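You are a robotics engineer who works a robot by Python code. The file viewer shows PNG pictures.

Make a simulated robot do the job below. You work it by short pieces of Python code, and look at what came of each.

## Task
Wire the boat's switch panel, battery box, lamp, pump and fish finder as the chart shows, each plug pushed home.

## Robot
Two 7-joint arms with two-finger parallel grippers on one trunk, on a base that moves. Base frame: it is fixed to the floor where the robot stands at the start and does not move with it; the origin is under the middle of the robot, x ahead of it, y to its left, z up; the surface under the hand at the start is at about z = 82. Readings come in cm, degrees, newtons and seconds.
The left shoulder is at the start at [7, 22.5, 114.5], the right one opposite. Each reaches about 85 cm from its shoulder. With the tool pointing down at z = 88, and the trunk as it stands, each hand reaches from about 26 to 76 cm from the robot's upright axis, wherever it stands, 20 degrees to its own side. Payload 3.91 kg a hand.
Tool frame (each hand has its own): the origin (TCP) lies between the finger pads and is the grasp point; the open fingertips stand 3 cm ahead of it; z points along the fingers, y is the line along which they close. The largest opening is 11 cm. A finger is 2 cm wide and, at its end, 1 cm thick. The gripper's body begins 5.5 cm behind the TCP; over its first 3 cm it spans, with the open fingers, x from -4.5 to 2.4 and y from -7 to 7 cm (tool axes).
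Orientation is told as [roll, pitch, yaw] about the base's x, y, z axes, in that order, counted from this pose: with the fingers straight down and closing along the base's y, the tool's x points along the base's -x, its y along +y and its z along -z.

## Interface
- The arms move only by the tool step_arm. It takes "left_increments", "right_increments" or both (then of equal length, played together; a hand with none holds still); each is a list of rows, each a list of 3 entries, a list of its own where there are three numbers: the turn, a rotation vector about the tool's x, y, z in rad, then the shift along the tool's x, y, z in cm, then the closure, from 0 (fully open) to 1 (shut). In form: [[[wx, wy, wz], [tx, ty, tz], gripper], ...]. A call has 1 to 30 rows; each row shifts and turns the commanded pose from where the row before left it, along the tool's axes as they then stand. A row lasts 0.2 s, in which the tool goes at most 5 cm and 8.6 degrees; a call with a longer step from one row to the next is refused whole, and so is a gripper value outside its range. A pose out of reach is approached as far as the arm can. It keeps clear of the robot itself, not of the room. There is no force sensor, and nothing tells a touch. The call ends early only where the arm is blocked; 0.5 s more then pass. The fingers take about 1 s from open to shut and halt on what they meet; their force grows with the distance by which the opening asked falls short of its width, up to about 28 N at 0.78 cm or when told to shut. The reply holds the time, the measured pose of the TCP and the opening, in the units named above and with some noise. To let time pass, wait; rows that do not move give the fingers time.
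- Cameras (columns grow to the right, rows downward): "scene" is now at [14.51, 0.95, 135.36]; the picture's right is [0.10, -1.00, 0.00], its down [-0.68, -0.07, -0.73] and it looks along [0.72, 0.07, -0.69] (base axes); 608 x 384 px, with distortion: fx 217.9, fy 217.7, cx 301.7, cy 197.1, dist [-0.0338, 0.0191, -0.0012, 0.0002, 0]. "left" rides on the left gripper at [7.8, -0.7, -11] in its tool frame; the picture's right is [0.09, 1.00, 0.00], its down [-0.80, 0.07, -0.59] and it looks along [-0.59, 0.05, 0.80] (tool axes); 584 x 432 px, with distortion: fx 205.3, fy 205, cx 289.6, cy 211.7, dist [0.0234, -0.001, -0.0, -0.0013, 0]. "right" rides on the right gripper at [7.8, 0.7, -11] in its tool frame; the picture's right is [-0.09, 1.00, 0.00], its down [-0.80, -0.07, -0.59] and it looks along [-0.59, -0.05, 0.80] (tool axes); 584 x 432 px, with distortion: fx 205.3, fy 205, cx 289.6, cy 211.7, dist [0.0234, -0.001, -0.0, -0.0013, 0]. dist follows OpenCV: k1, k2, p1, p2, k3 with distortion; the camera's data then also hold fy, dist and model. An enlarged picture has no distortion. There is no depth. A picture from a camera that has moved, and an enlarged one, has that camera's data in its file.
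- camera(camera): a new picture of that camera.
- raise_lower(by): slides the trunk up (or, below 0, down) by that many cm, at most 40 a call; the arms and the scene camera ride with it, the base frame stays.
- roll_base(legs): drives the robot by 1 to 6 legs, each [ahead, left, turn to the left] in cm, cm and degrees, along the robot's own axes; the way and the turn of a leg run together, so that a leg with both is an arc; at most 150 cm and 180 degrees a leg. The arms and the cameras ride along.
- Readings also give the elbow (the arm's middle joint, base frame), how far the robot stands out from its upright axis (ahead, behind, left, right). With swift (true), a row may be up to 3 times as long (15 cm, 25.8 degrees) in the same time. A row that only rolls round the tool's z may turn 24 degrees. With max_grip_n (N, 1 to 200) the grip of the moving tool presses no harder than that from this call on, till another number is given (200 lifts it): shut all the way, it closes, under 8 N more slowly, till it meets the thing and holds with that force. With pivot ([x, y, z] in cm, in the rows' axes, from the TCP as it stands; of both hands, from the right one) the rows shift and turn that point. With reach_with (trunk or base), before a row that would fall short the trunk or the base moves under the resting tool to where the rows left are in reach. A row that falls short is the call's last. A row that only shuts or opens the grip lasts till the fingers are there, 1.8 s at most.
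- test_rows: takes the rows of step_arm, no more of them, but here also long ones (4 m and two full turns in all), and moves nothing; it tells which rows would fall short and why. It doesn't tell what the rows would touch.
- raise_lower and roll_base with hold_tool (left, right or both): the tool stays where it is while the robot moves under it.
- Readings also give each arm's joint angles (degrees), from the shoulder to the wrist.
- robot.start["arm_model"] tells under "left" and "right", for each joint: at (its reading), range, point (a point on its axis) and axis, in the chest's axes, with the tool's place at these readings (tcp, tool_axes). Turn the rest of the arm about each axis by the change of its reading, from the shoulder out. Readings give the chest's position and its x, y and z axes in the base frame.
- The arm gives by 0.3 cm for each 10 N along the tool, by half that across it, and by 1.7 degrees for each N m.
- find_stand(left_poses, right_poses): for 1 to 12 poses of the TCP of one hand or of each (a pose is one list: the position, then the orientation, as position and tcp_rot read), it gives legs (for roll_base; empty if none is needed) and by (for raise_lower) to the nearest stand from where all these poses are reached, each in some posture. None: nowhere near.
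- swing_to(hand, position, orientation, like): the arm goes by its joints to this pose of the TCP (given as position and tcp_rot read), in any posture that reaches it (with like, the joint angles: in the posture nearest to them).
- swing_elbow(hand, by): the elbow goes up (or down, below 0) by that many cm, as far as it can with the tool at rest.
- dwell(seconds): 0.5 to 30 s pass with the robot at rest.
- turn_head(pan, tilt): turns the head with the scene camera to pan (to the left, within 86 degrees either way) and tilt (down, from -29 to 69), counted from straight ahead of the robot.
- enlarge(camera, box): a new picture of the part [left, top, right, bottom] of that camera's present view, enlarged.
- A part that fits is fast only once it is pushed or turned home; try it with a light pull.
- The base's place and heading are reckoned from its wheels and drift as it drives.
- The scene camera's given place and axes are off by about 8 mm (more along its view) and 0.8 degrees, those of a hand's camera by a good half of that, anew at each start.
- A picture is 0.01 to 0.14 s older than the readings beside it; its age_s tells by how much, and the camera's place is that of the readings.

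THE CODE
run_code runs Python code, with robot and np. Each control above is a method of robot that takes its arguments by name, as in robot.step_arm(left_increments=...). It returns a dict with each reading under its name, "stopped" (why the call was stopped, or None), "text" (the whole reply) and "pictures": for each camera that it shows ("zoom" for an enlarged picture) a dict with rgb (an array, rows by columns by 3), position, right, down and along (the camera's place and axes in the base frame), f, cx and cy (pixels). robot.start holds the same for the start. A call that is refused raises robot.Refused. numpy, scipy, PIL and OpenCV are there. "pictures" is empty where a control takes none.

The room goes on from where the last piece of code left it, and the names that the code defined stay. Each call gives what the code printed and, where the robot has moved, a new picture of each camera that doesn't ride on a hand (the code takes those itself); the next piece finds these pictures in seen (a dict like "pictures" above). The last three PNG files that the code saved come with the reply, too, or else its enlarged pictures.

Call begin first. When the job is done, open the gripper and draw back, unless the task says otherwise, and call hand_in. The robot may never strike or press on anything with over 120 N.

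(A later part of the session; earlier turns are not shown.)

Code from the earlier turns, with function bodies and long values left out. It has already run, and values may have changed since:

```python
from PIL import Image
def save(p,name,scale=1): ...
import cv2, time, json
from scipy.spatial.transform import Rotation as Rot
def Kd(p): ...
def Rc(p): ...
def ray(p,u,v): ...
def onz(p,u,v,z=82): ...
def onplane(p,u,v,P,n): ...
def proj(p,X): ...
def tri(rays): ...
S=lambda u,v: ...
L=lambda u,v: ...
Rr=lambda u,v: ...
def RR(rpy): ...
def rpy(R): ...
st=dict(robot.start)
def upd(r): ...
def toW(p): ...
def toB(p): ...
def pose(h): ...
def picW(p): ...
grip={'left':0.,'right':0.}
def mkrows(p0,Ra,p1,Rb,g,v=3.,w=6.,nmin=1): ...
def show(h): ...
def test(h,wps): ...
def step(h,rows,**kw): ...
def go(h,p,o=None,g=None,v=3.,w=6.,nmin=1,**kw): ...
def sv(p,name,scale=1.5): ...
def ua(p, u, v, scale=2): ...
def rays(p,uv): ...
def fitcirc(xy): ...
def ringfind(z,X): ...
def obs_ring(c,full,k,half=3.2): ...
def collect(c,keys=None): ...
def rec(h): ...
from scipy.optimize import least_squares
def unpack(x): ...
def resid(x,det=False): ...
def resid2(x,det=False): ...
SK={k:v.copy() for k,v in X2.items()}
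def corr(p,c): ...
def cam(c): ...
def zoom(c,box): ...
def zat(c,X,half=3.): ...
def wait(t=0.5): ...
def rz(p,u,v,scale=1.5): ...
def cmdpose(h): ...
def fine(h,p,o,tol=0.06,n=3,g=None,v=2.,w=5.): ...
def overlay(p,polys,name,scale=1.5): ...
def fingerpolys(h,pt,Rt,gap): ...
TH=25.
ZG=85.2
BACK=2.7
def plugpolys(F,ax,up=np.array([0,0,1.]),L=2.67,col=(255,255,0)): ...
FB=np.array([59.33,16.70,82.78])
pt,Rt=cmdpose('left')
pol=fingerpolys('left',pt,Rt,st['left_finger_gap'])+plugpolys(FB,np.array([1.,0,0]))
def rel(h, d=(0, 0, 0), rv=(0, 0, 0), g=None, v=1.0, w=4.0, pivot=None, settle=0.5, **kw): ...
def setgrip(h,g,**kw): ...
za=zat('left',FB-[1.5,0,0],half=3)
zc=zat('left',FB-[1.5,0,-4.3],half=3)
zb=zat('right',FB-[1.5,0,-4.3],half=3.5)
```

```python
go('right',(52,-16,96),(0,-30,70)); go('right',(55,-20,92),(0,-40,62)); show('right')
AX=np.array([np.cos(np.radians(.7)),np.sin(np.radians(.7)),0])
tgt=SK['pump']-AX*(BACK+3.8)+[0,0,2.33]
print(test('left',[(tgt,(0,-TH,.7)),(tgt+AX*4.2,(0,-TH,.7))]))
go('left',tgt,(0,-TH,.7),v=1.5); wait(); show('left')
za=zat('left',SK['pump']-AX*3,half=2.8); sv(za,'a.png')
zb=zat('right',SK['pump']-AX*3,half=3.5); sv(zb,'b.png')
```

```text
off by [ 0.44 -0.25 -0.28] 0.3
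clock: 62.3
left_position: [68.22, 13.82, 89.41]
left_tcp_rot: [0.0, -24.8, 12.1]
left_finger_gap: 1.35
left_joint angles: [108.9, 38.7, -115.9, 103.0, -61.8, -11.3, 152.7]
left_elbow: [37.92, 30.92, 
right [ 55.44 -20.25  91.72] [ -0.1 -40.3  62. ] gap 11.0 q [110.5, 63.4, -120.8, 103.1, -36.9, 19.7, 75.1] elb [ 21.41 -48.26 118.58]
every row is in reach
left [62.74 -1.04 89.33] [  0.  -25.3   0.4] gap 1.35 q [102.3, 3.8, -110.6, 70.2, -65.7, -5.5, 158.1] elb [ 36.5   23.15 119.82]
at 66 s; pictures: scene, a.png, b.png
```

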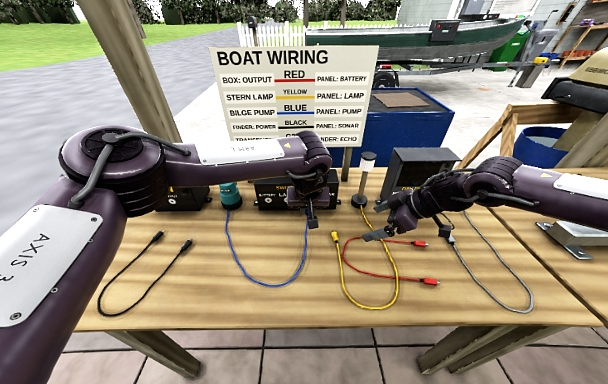

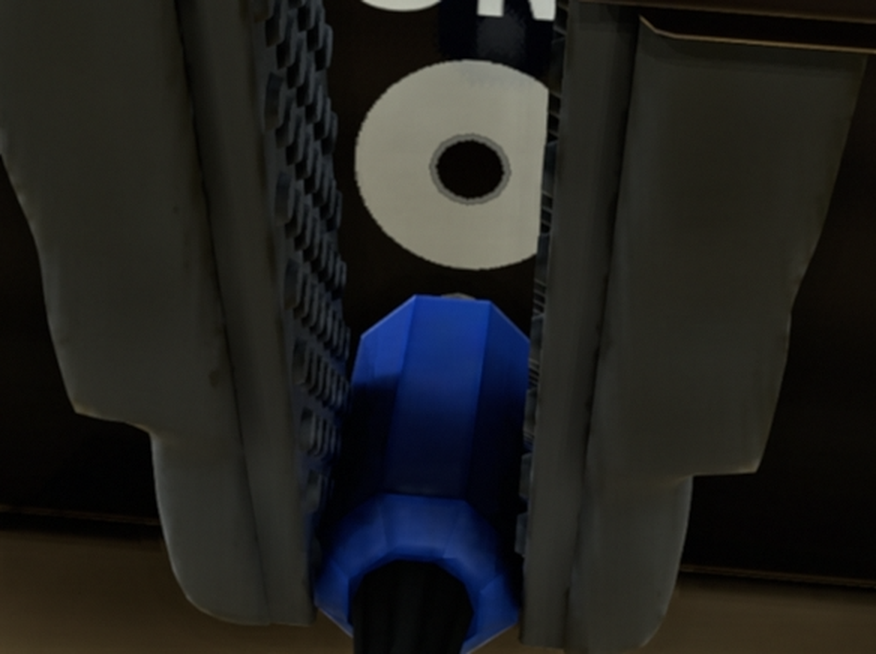

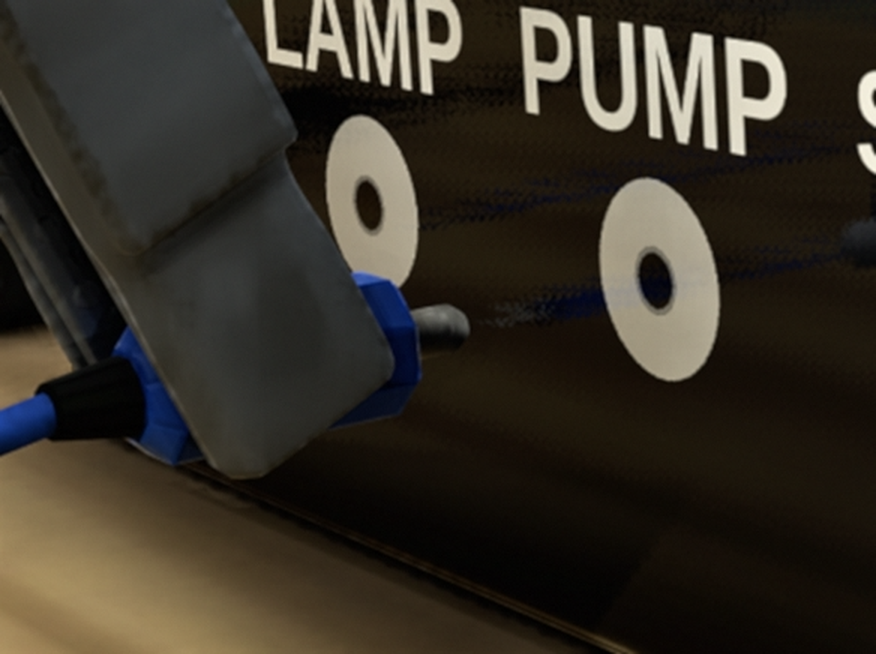

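```python
def anchor(p,X,uv,scale=1.5):
    o,w=rz(p,*uv,scale); d=X-o; sh=d-(d@w)*w
    q=dict(p); q['position']=p['position']+sh
    if 'pt' in q: q['pt']=p['pt']+sh
    return q,sh
OCT={'TL':(.31,.75),'TR':(-.31,.75),'UR':(-.75,.31),'LR':(-.75,-.31),'BR':(-.31,-.75),'BL':(.31,-.75),'LL':(.75,-.31),'UL':(.75,.31)}
def model(L=2.67):
    M={}
    for k,(s_,u_) in OCT.items(): M['F'+k]=np.array([0,s_,u_]); M['R'+k]=np.array([-L,s_,u_])
    M['tip']=np.array([1.0,0,0]); M['end']=np.array([-L-1.5,0,0])
    return M
def fitplug(views,F0,yaw0=0,M=None,prior=None,verbose=True):
    M=M or model()
    def f(x):
        R=Rot.from_euler('xyz',x[3:],degrees=True).as_matrix(); out=[]
        for p,picks in views:
            for k,uv in picks.items():
                o,w=rz(p,*uv); d=x[:3]+R@M[k]-o
                out+=list((d-(d@w)*w)/0.03)
        if prior: out+=list(prior(x))
        return np.array(out)
    s=least_squares(f,np.r_[F0,0,0,yaw0],loss='soft_l1')
    R=Rot.from_euler('xyz',s.x[3:],degrees=True).as_matrix()
    if verbose:
        e=f(s.x)*0.03; i=0; t=[]
        for p,picks in views:
            for k in picks: t.append(f"{k}:{np.linalg.norm(e[i:i+3]):.2f}"); i+=3
        print('face',s.x[:3],'rpy',s.x[3:],' '.join(t))
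    return s.x[:3],R
A,sa=anchor(za,SK['pump'],(470,169)); B,sb=anchor(zb,SK['pump'],(656,280)); print(sa,sb)
F,Rp=fitplug([(A,dict(FTL=(415,295),FTR=(491,301),FUL=(362,337),RTL=(388,494),RTR=(468,500))),(B,dict(FTR=(386,280),FTL=(354,272),FUR=(413,318),FLR=(419,378),FBR=(403,413),RBR=(172,465),tip=(466,329)))],SK['pump']-AX*3.8)
LX=np.cross([0,0,1.],AX); SF=np.stack([AX,LX,[0,0,1.]],1)
print('tip rel socket',SF.T@(F+Rp[:,0]-SK['pump']))
print('face in tool',A['Rt'].T@(F-A['pt']))
pol=plugpolys(F,Rp[:,0],Rp[:,2])+[(np.array([F-5*Rp[:,0],F+4*Rp[:,0]]),(0,255,0))]
overlay(A,pol,'a.png'); overlay(B,pol,'b.png')
```

```text
[0.   0.07 0.02] [ 0.08 -0.06  0.  ]
face [65.62 -0.99 87.04] rpy [-2.99 -0.26  0.81] FTL:0.02 FTR:0.01 FUL:0.04 RTL:0.06 RTR:0.02 FTR:0.05 FTL:0.05 FUR:0.03 FLR:0.01 FBR:0.02 RBR:0.05 tip:0.09
tip rel socket [-2.7  -0.14 -0.01]
face in tool [-1.69 -0.03  3.38]
at 66 s; pictures: a.png, b.png
```

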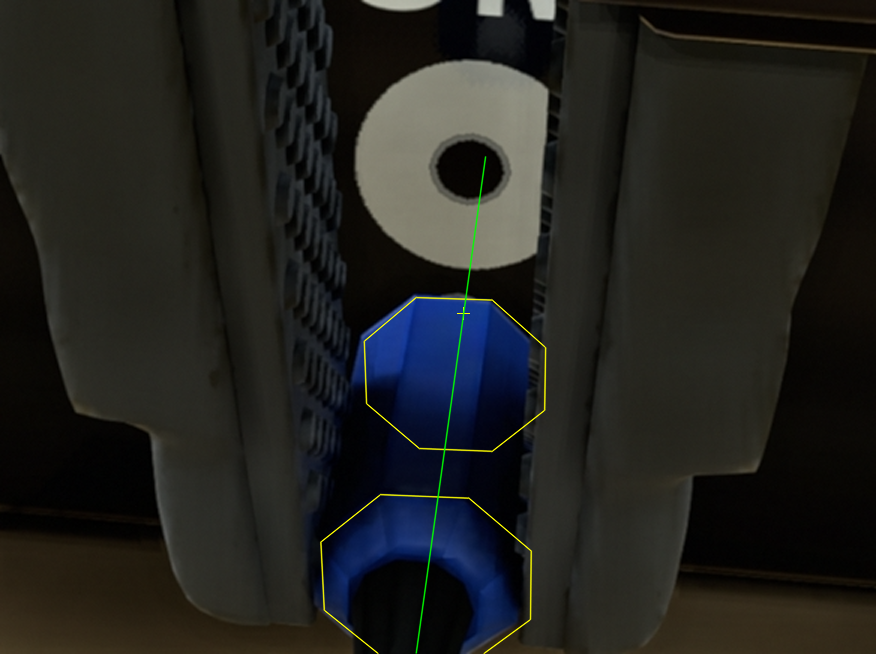

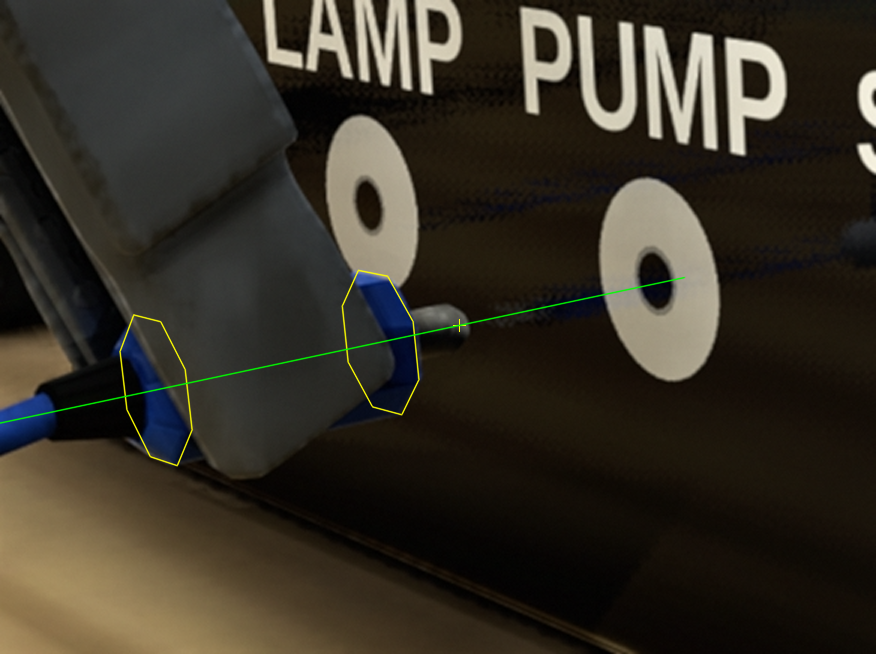

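```python
def look(k,own,side,d=1.0,ha=2.2,hb=2.5):
    global za,zb
    za=zat(own,SK[k]-AX*d,half=ha); sv(za,'a.png')
    zb=zat(side,SK[k]-AX*d,half=hb); sv(zb,'b.png')
rel('left',SF@[2.25,0.14,0.0],v=0.6); show('left')
look('pump','left','right')
```

```text
left [64.87 -0.74 89.25] [  0.  -25.3   0.4] gap 1.35 q [102.0, 1.8, -112.5, 64.0, -63.9, -2.7, 154.9] elb [ 36.5   21.68 119.56]
at 68 s; pictures: scene, a.png, b.png
```

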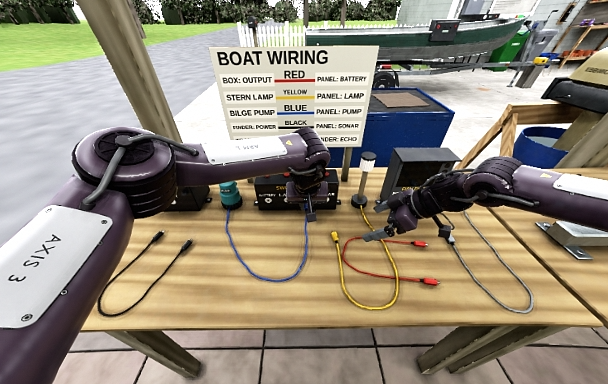

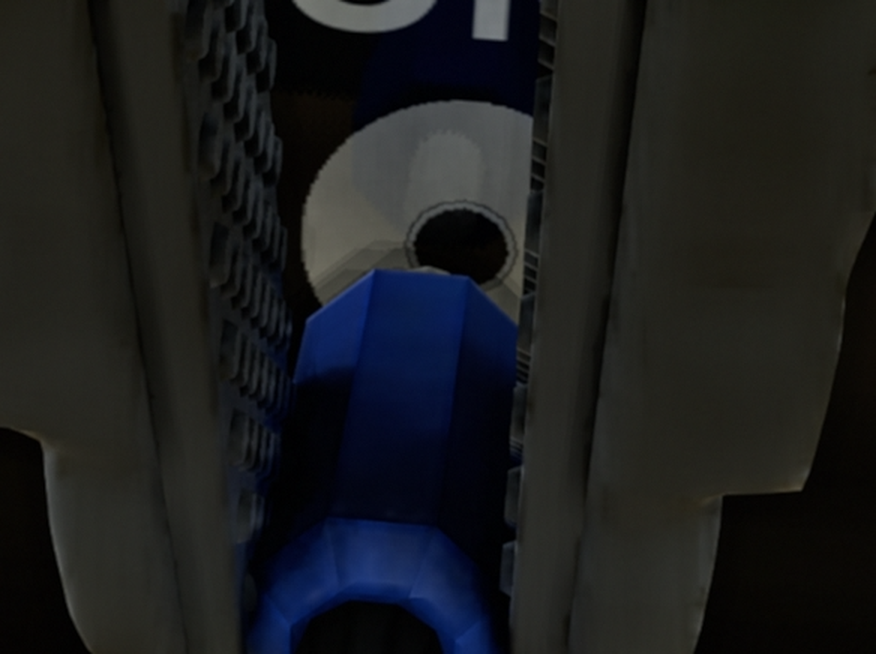

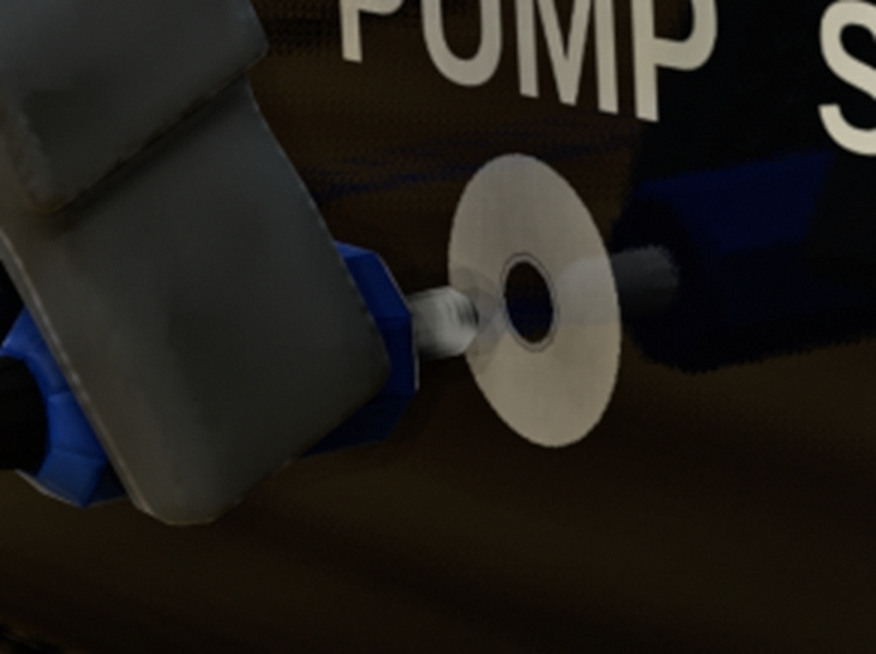

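```python
def report(k,F,Rp,A):
    e=SF.T@(F+Rp[:,0]-SK[k]); print('tip rel socket',e,'face in tool',A['Rt'].T@(F-A['pt'])); return e
A,sa=anchor(za,SK['pump'],(461,247)); B,sb=anchor(zb,SK['pump'],(529,302)); print(sa,sb)
F,Rp=fitplug([(A,dict(FTL=(373,268),FTR=(468,277),FUL=(307,318),RTL=(332,519),RTR=(437,526))),(B,dict(FTR=(377,255),FUR=(411,308),FLR=(417,392),FBR=(391,440),RBR=(86,505),tip=(470,320)))],SK['pump']-AX*1.5)
e=report('pump',F,Rp,A)
```

```text
[-0.02  0.09 -0.03] [ 0.08 -0.06 -0.01]
face [67.84 -0.65 86.98] rpy [-1.59 -0.44  0.51] FTL:0.01 FTR:0.02 FUL:0.02 RTL:0.03 RTR:0.02 FTR:0.04 FUR:0.05 FLR:0.01 FBR:0.01 RBR:0.04 tip:0.03
tip rel socket [-0.47  0.17 -0.07] face in tool [-1.71 -0.    3.4 ]
at 68 s; pictures: none, as the robot has not moved
```

```python
rel('left',SF@[0.25,-0.15,0.06],v=0.6); show('left')
look('pump','left','right')
```

```text
left [65.21 -0.92 89.49] [  0.  -25.3   0.4] gap 1.35 q [102.0, 1.3, -112.5, 63.0, -64.0, -2.3, 154.5] elb [ 36.74  21.56 119.71]
at 69 s; pictures: scene, a.png, b.png
```

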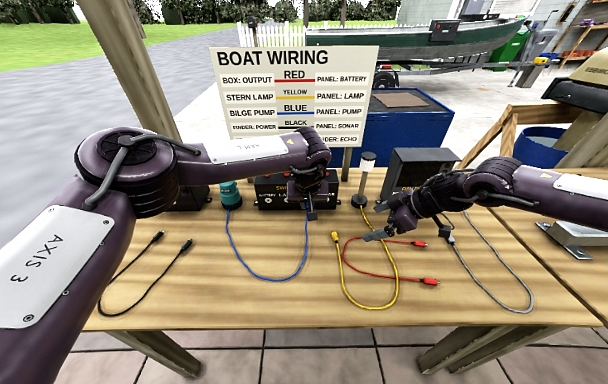

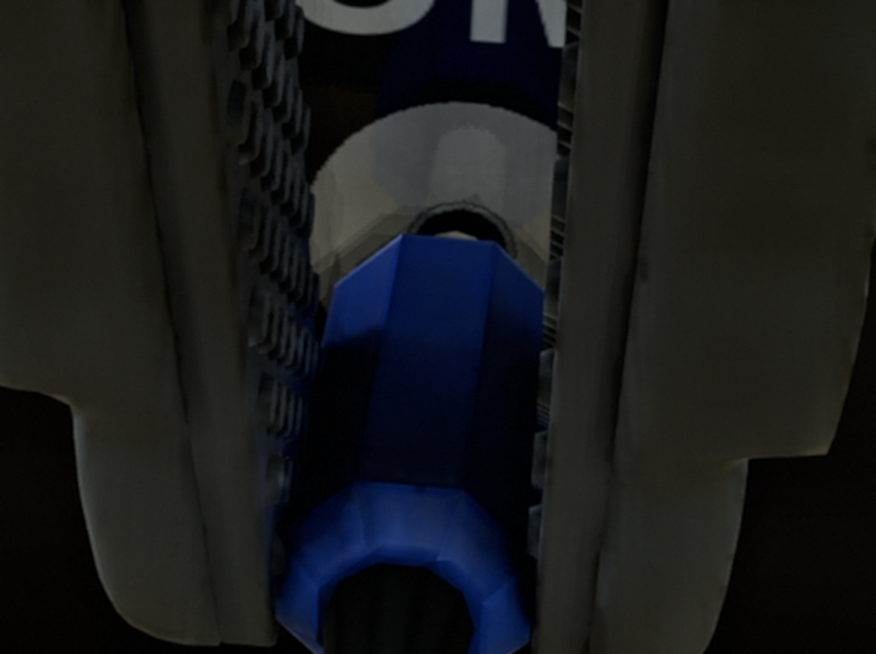

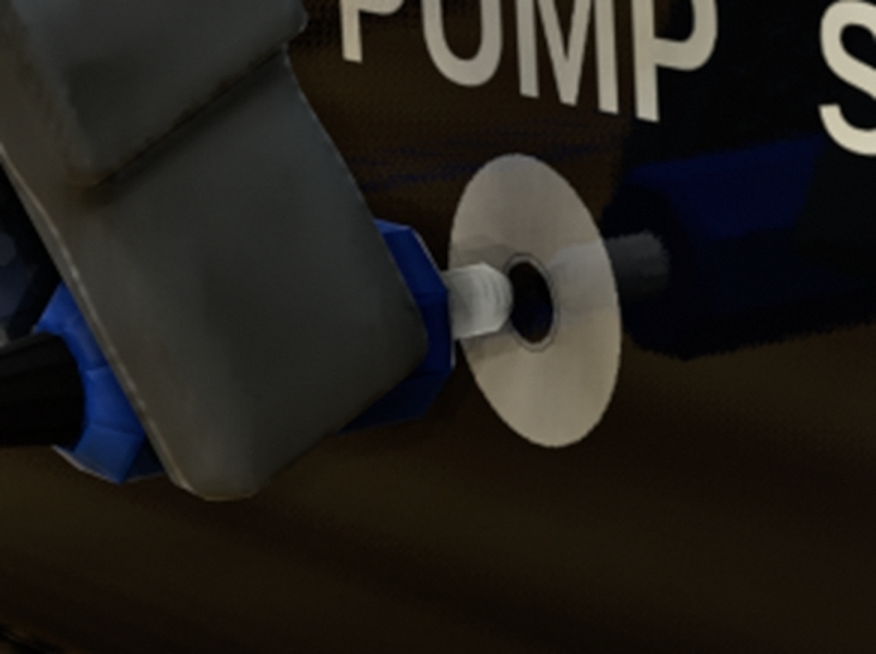

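```python
rel('left',SF@[0.1,0,-0.05],v=0.3,settle=0)
rel('left',SF@[0.65,0,0],v=0.2); show('left')
look('pump','left','right')
```

```text
left [65.67 -0.93 89.4 ] [ -0.1 -24.7   0.7] gap 1.35 q [101.4, 0.1, -112.7, 59.8, -64.0, -0.9, 153.0] elb [ 36.86  21.14 119.62]
at 72 s; pictures: scene, a.png, b.png
```

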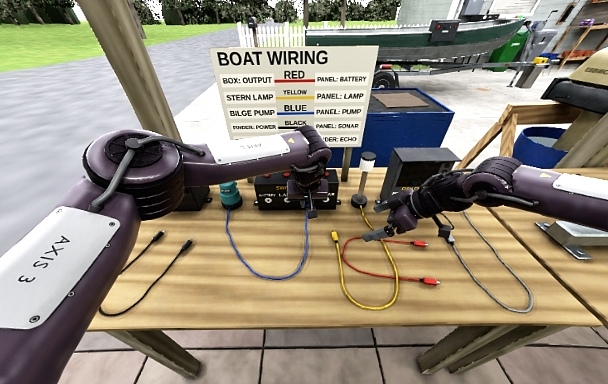

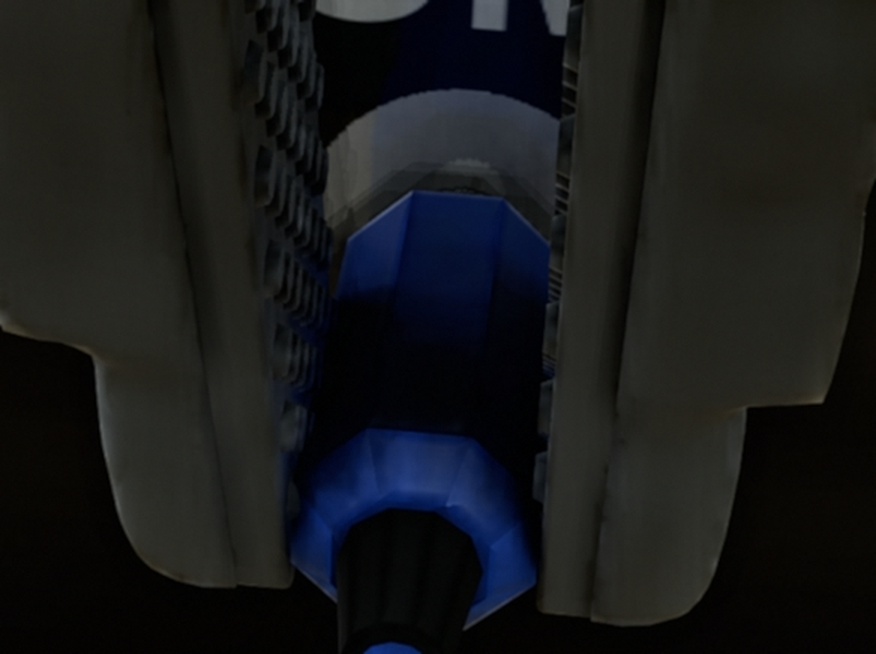

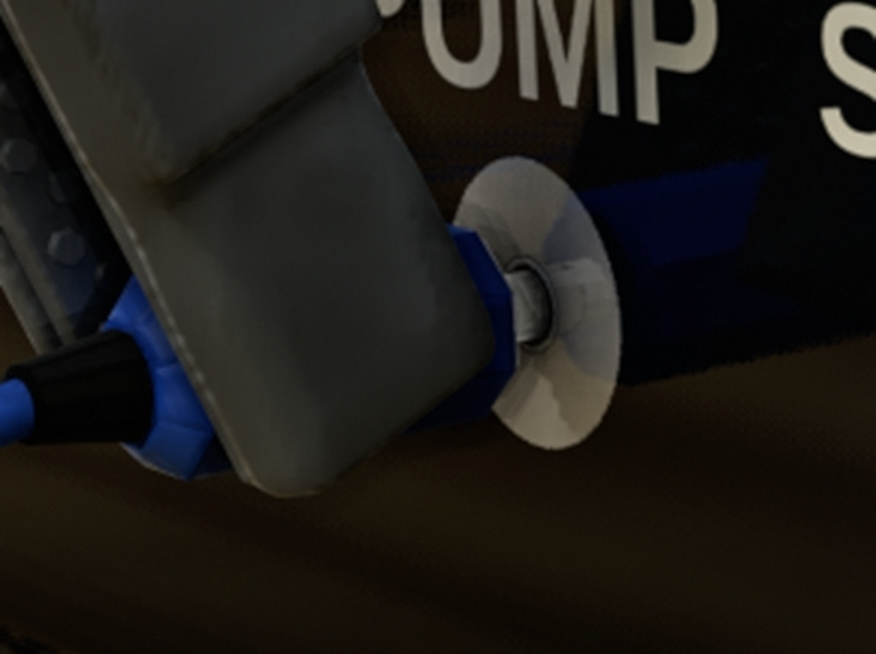

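```python
rel('left',SF@[0.7,0,0],v=0.2); show('left')
look('pump','left','right')
```

```text
left [66.26 -0.89 89.4 ] [  0.2 -24.7   0.8] gap 1.35 q [101.0, -1.2, -112.9, 56.9, -64.1, 0.0, 151.8] elb [ 36.85  20.45 119.1 ]
at 73 s; pictures: scene, a.png, b.png
```

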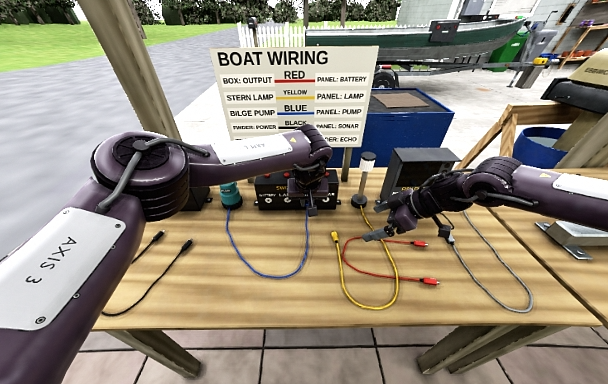

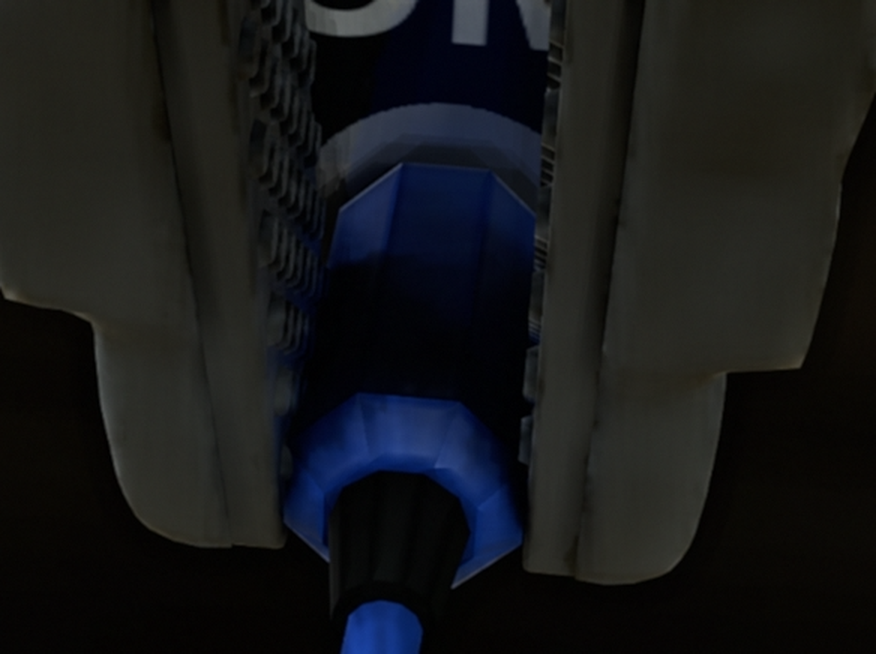

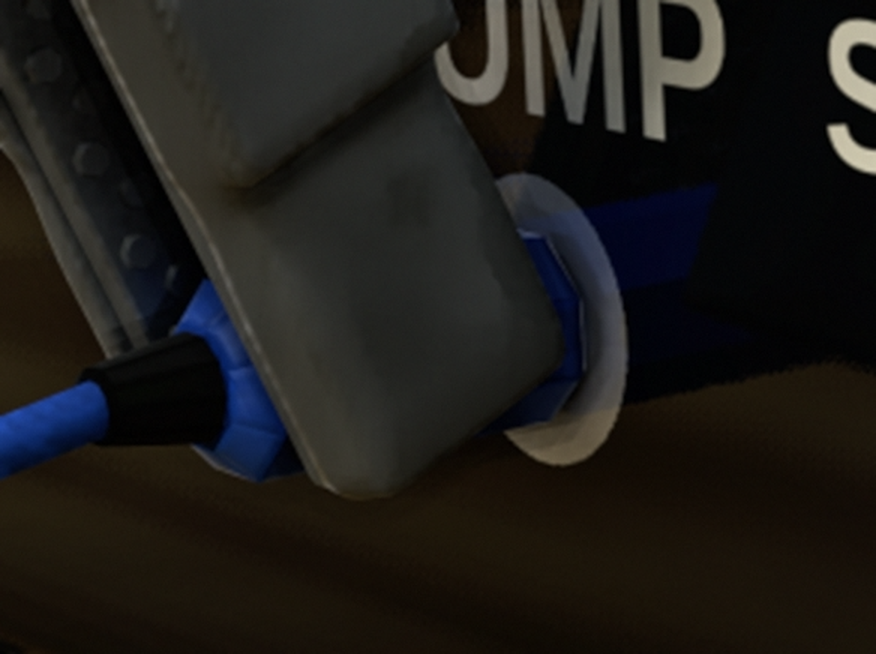

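```python
def ringcenter(p,X,pts,scale=1.5):
    # shift camera so that picked points on the ring's outer edge lie on the known ring
    W=[rz(p,*uv,scale) for uv in pts]
    Q=np.array([o+w*((X-o)@AX)/(w@AX) for o,w in W]); q=(Q-X)@SF[:,1:]
    c=least_squares(lambda c:np.linalg.norm(q-c,axis=1)-1.148,[0,0]).x
    Xc=X+SF[:,1:]@c; o=p['position']; w=(Xc-o)/np.linalg.norm(Xc-o); d=X-o; sh=d-(d@w)*w
    r=dict(p); r['position']=o+sh
    if 'pt' in r: r['pt']=p['pt']+sh
    return r,sh
A,sa=ringcenter(za,SK['pump'],[(330,138),(380,111),(440,102),(500,113),(538,132)])
B,sb=ringcenter(zb,SK['pump'],[(522,172),(580,208),(618,290),(627,350),(610,430),(565,465),(520,447)]); print(sa,sb)
F,Rp=fitplug([(A,dict(FTL=(402,163),FTR=(491,169),FUL=(340,209),RTL=(360,393),RTR=(461,402))),(B,dict(FTR=(544,238),FUR=(578,294),FLR=(583,375),FBR=(553,421),RBR=(258,482)))],SK['pump'])
e=report('pump',F,Rp,A)
rel('left',SF@[0.35,0,0],v=0.15); show('left')
look('pump','left','right')
```

```text
[-0.01 -0.04 -0.02] [0.04 0.   0.11]
face [69.15 -0.83 87.06] rpy [-1.06  0.4   0.75] FTL:0.02 FTR:0.02 FUL:0.01 RTL:0.01 RTR:0.01 FTR:0.04 FUR:0.02 FLR:0.01 FBR:0.02 RBR:0.03
tip rel socket [ 0.83 -0.02 -0.01] face in tool [-1.65 -0.01  3.32]
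left [66.31 -0.89 89.42] [  0.2 -24.3   0.7] gap 1.35 q [100.7, -1.8, -113.1, 55.4, -64.3, 0.8, 151.0] elb [ 36.78  20.04 118.9 ]
at 74 s; pictures: scene, a.png, b.png
```

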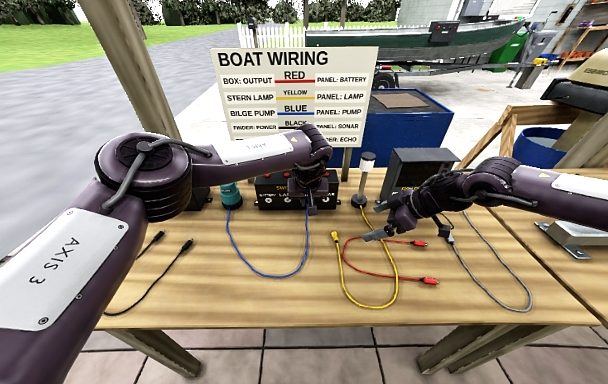

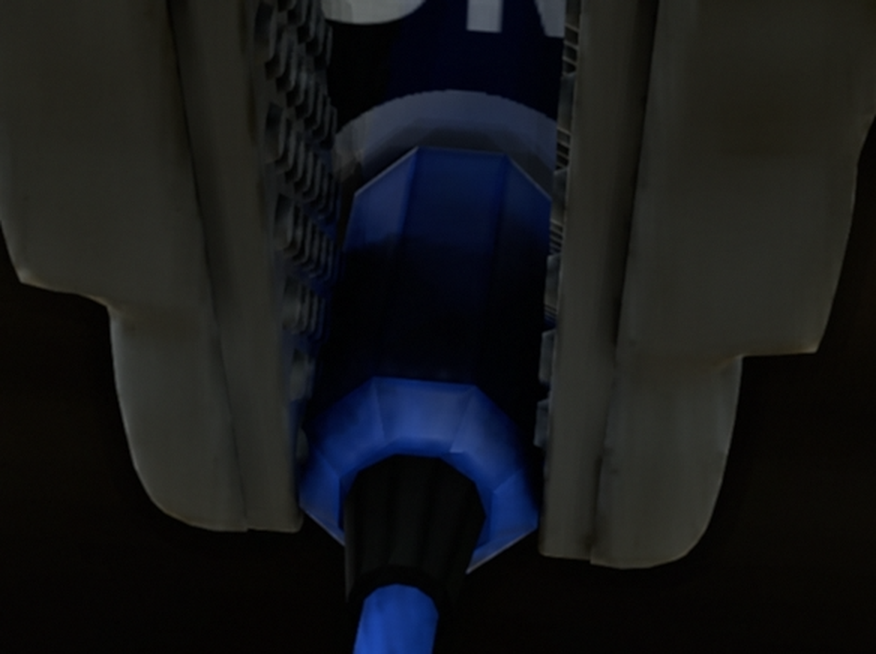

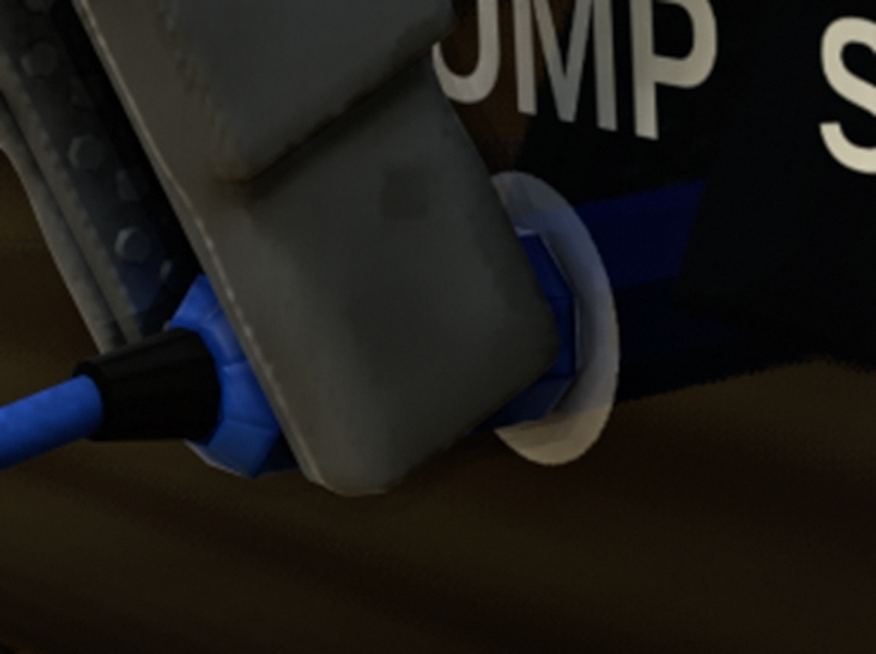

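```python
def strip(ps,name,crop=None,scale=1.0,cols=3):
    ims=[]
    for p in ps:
        im=p['rgb'][::-1,::-1] if p['cam']!='scene' else p['rgb']
        if crop: im=im[crop[1]:crop[3],crop[0]:crop[2]]
        im=(255*(im/255.)**0.65).astype(np.uint8)
        ims.append(cv2.resize(np.ascontiguousarray(im),None,fx=scale,fy=scale,interpolation=cv2.INTER_CUBIC))
    while len(ims)%cols: ims.append(ims[0]*0)
    Image.fromarray(np.vstack([np.hstack(ims[i:i+cols]) for i in range(0,len(ims),cols)])).save(name)
seq=[zat('right',SK['pump']-AX*0.5,half=1.8)]
for d in (0.25,-0.5,-0.45,-0.15,-0.15):
    rel('left',SF@[d,0,0],v=0.15); p,R=pose('left'); print(d,p,rpy(R))
    seq.append(zat('right',SK['pump']-AX*0.5,half=1.8))
strip(seq,'a.png',crop=(170,60,470,380),scale=1.3)
```

```text
0.25 [66.29 -0.86 89.43] [  0.2 -24.    0.5]
-0.5 [66.27 -0.85 89.41] [  0.2 -24.3   0.7]
-0.45 [66.33 -0.99 89.47] [ -0.  -25.2   0.8]
-0.15 [66.32 -0.99 89.46] [  0.  -25.3   0.8]
-0.15 [66.3  -0.99 89.44] [  0.  -25.7   0.9]
at 80 s; pictures: scene, a.png
```

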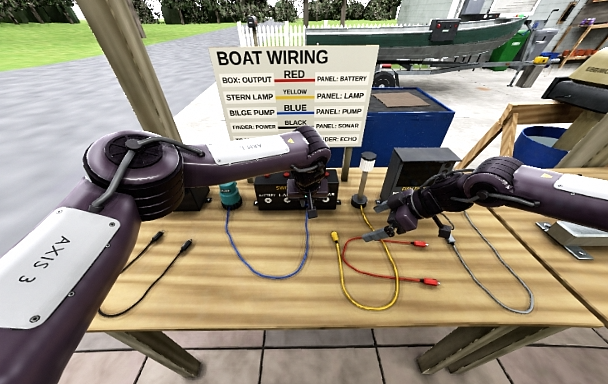

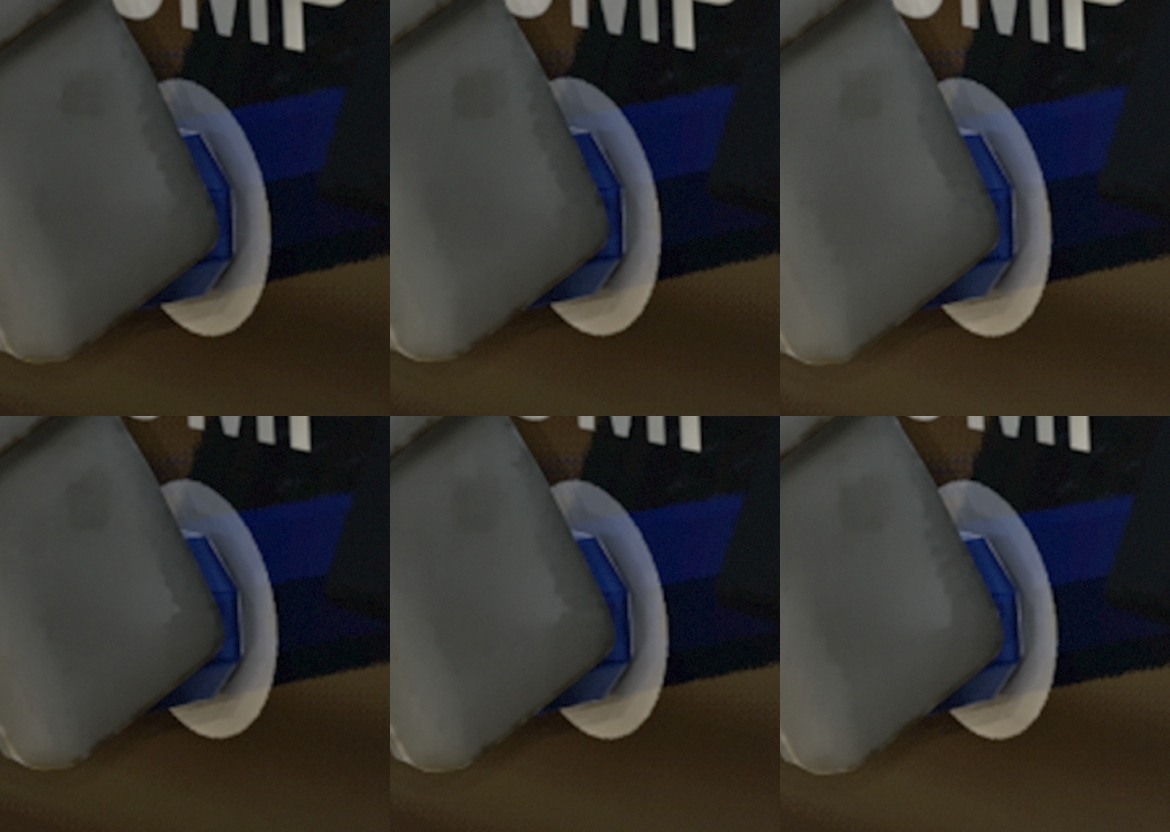

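```python
rel('left',SF@[0.3,0,0],v=0.15)
setgrip('left',0.68)
rel('left',(-1.5,0,4),v=1)
go('left',(58,14,98),(0,-25,-10))
go('right',(59,-10,92),(0,-35,65)); wait(); show('right')
zb=zat('right',SK['pump']-AX*1.5,half=2.2); sv(zb,'b.png')
```

```text
left gap 3.58
right [59.01 -9.81 91.68] [ -0.2 -34.8  64.9] gap 11.0 q [108.2, 41.8, -117.9, 93.9, -37.8, 18.0, 85.3] elb [ 29.85 -40.68 121.33]
at 89 s; pictures: scene, b.png
```

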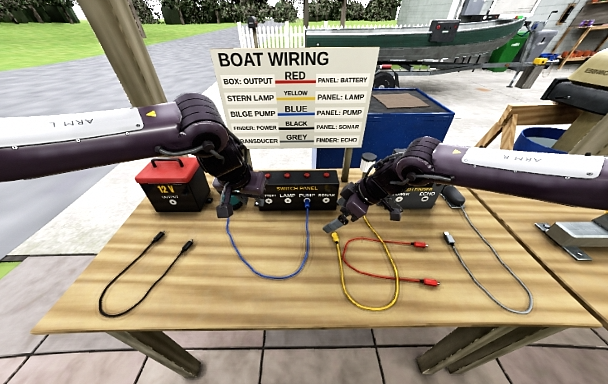

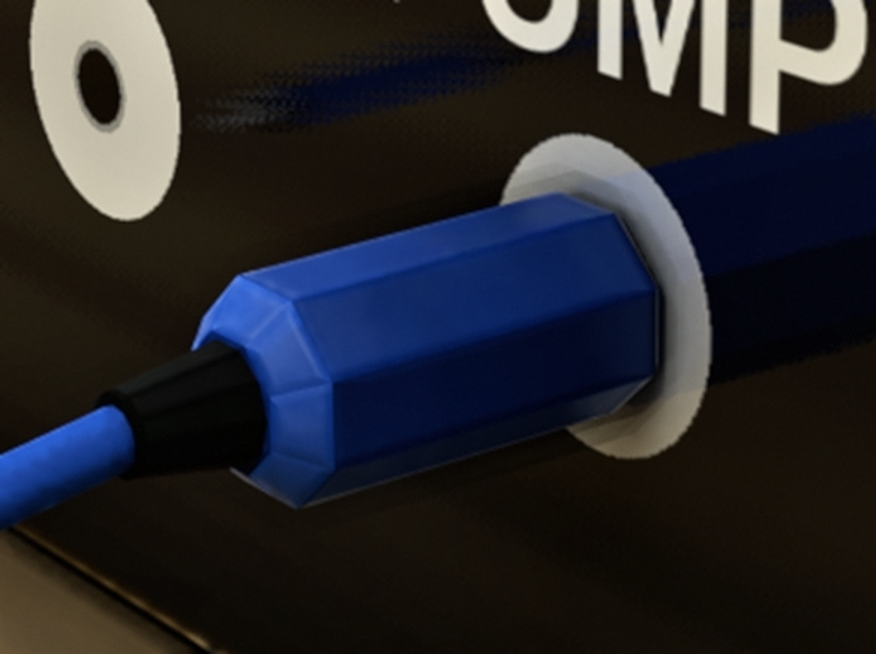

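```python
def seatprior(k):
    return lambda x:(SF.T@(x[:3]-SK[k]))[1:]/0.02
B,sb=ringcenter(zb,SK['pump'],[(503,195),(540,146),(582,133),(640,165),(690,235),(711,320),(700,400),(640,458),(600,450)])
F,Rp=fitplug([(B,dict(FTL=(566,192),FTR=(613,212),FUR=(654,290),FLR=(655,378),FBR=(612,413),RTL=(240,274),RTR=(293,300),RUR=(331,381),RLR=(333,467),RBR=(299,507)))],SK['pump'],prior=seatprior('pump'))
print(SF.T@(F-SK['pump']))
go('right',(54,-12,95),(0,-25,30)); go('right',(55,-10,92),(0,-25,12),g=0.68); wait(); show('right')
sv(cam('right'),'a.png')
za=zat('right',(58,-9.5,82.8),half=3.2); sv(za,'b.png')
```

```text
face [69.19 -0.81 87.05] rpy [ 0.68 -0.31 -0.15] FTL:0.06 FTR:0.02 FUR:0.02 FLR:0.02 FBR:0.01 RTL:0.02 RTR:0.01 RUR:0.01 RLR:0.02 RBR:0.02
[-0.13 -0.   -0.01]
  off by [-0.17 -0.14  0.39] 0.4
clock: 90.4
left_position: [69.96, 11.36, 98.21]
left_tcp_rot: [-0.1, -25.2, 2.1]
left_finger_gap: 3.58
left_joint angles: [115.9, 37.3, -109.5, 100.3, -67.3, -0.6, 143.4]
left_elbow: [37.53, 30.38, 1
right [54.98 -9.81 91.88] [  0.1 -24.6  12.2] gap 3.5 q [111.9, 33.2, -113.5, 105.3, -61.5, -6.6, 149.0] elb [ 31.8  -37.09 123.18]
at 92 s; pictures: scene, a.png, b.png
```

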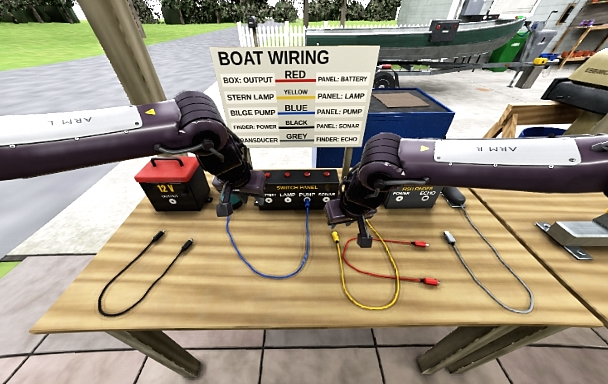

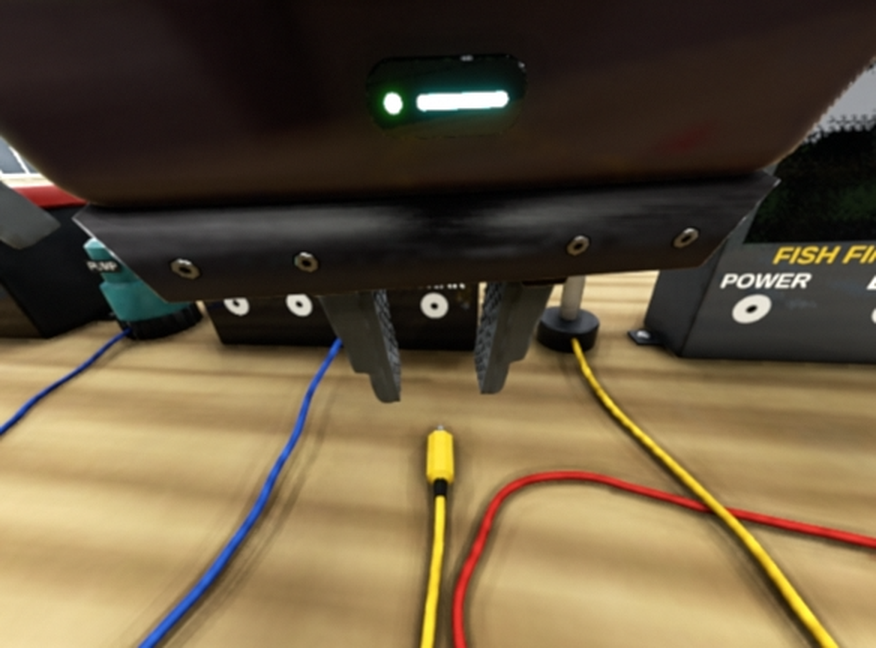

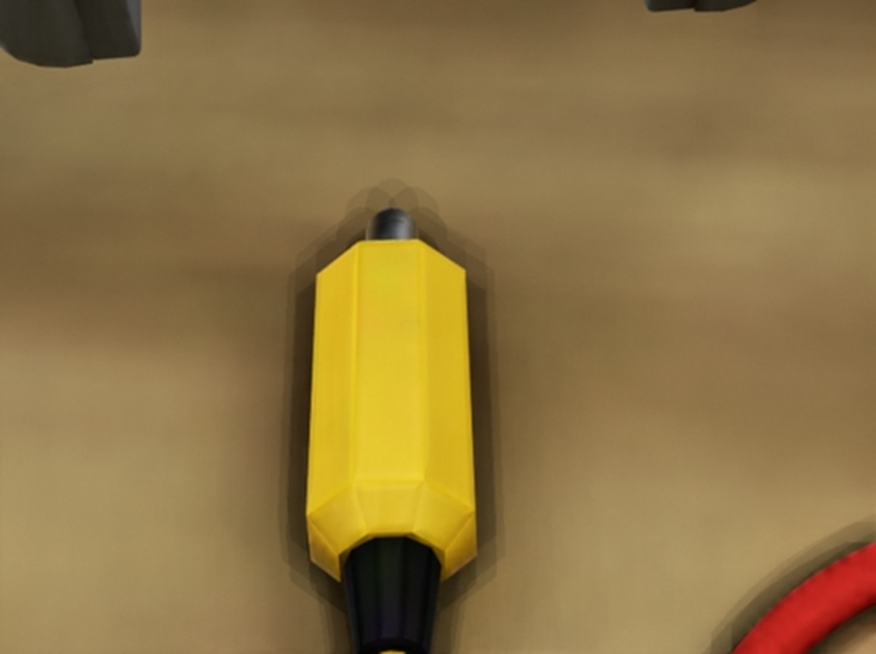

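```python
ontable=lambda x:np.array([(x[2]-82.78)/0.05,x[3]/3,x[4]/0.5])
F,Rp=fitplug([(za,dict(FTL=(359,240),FTR=(419,239),FUL=(317,275),FUR=(466,270),RTL=(355,484),RTR=(425,482),RUL=(307,516),RUR=(475,511)))],np.array([59,-9.5,82.8]),12,prior=ontable)
yaw=np.degrees(np.arctan2(Rp[1,0],Rp[0,0]))
tgt=SK['lamp']-AX*(BACK+3.8)+[0,0,2.33]
g0=F-Rp[:,0]*BACK; g0[2]=ZG
print(test('right',[(g0,(0,-TH,yaw)),(g0+[0,0,8],(0,-TH,yaw)),(tgt+[-2,0,4],(0,-TH,.7)),(tgt,(0,-TH,.7)),(tgt+AX*5,(0,-TH,.7))]))
```

```text
face [58.37 -9.01 82.79] rpy [ 0.22 -0.39  7.85] FTL:0.03 FTR:0.02 FUL:0.01 FUR:0.01 RTL:0.02 RTR:0.02 RUL:0.01 RUR:0.02
right hand would fall short: row 4, 5, 6 (row 4: the arm would meet the other arm; short by 0.4 cm and 0.0 degrees; another posture of the arm reaches the last pose; with reach_with the robot looks for a place from which the rows are in reach)
at 92 s; pictures: scene
```

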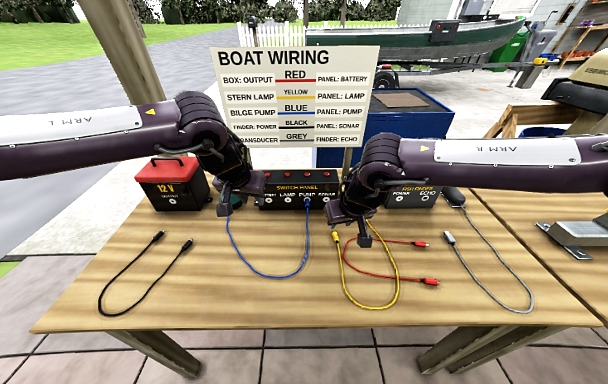

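```python
go('left',(55,24,96),(0,-30,-40),g=0); go('left',(55.5,24,92),(0,-40,-62)); show('left')
print(test('right',[(g0,(0,-TH,yaw)),(g0+[0,0,8],(0,-TH,yaw)),(tgt+[-2,0,4],(0,-TH,.7)),(tgt,(0,-TH,.7)),(tgt+AX*5,(0,-TH,.7))]))
def avgpose(h):
    q=cam(h); p,R=pose(h)
    return (q['pt']+p)/2,Rot.from_matrix([q['Rt'],R]).mean().as_matrix()
def goa(h,p,o,g=None,v=2.,w=5.):
    Rb=RR(o) if np.ndim(o)==1 else o; p=np.array(p,float)
    if g is not None: grip[h]=g
    p0,Ra=avgpose(h); rows=mkrows(p0,Ra,p,Rb,grip[h],v,w)
    for j in range(0,len(rows),30):
        r=step(h,rows[j:j+30])
        if r['stopped']: break
    wait(); p0,Ra=avgpose(h); print(h,'at',p0,rpy(Ra),'err',p0-p,'gap',st[h+'_finger_gap'],'q',st[h+'_joint angles'])
goa('right',g0+[0,0,2.0],(0,-TH,yaw))
za=zat('right',F-Rp[:,0]*1.5,half=3); pt,Rt=cmdpose('right')
overlay(za,fingerpolys('right',pt,Rt,st['right_finger_gap'])+plugpolys(F,Rp[:,0]),'a.png')
```

```text
left [55.47 24.1  91.91] [ -0.3 -39.9 -61.9] gap 10.99 q [109.7, 66.6, -118.7, 100.3, -40.9, 23.1, 70.0] elb [ 20.06  49.6  118.47]
every row is in reach
right at [55.6  -9.45 87.3 ] [  0.27 -25.08   7.64] err [-0.1  -0.08  0.1 ] gap 3.5 q [105.5, 30.7, -115.1, 102.2, -58.6, -12.9, 152.1]
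at 98 s; pictures: scene, a.png
```

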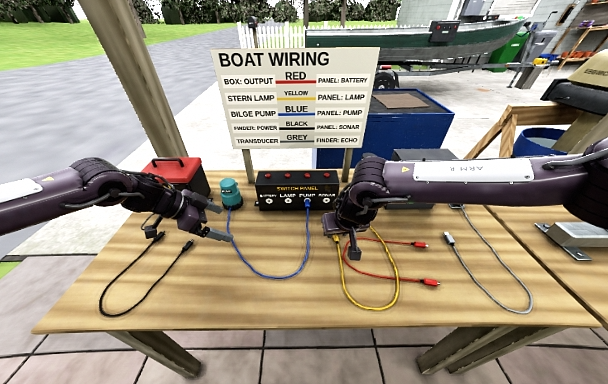

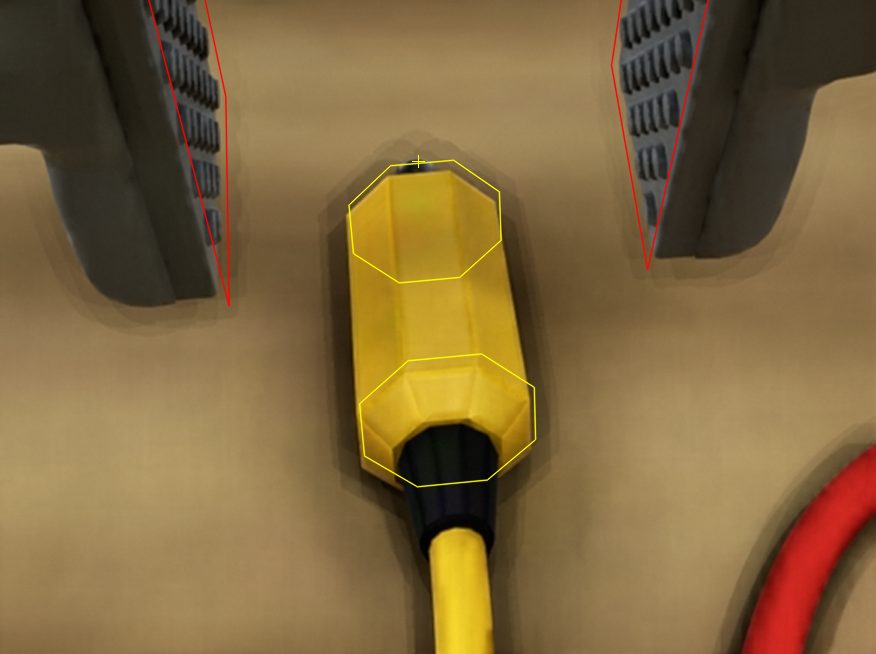

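```python
setgrip('right',0.75)
rel('right',(0.08,0.06,-2.13),v=0.6); show('right')
z0=zat('right',F-Rp[:,0]*1.5,half=3)
setgrip('right',1.0)
z1=zat('right',F-Rp[:,0]*1.5,half=3)
rel('right',(0,0,8),v=1.5); show('right')
z2=zat('right',F-Rp[:,0]*1.5+[0,0,8],half=3)
strip([z0,z1,z2],'a.png',scale=0.75)
```

```text
right gap 2.72
right [55.71 -9.46 85.3 ] [  0.3 -25.    7.7] gap 2.72 q [104.1, 29.6, -117.2, 101.0, -56.0, -14.0, 151.7] elb [ 33.34 -35.35 120.48]
right gap 1.39
right [55.75 -9.67 93.24] [  0.1 -25.    7.7] gap 1.39 q [112.1, 31.5, -111.9, 103.3, -64.4, -6.5, 153.4] elb [ 31.88 -36.44 123.75]
at 104 s; pictures: scene, a.png
```

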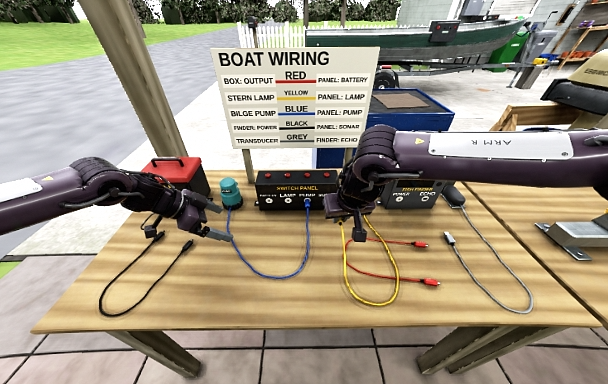

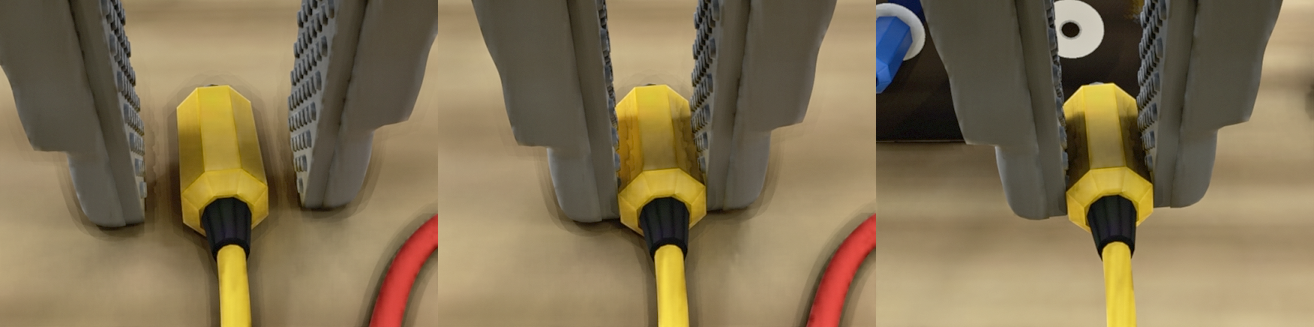

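```python
go('right',tgt+[-4,0,4],(0,-TH,.7),v=1.5)
goa('right',tgt,(0,-TH,.7),v=1.2)
look('lamp','right','left',d=3,ha=2.8,hb=3.5)
```

```text
right at [62.91  5.45 89.22] [  0.07 -24.85   0.43] err [ 0.17 -0.06 -0.18] gap 1.39 q [101.8, -3.1, -111.1, 63.2, -65.5, -2.8, 157.8]
at 109 s; pictures: scene, a.png, b.png
```

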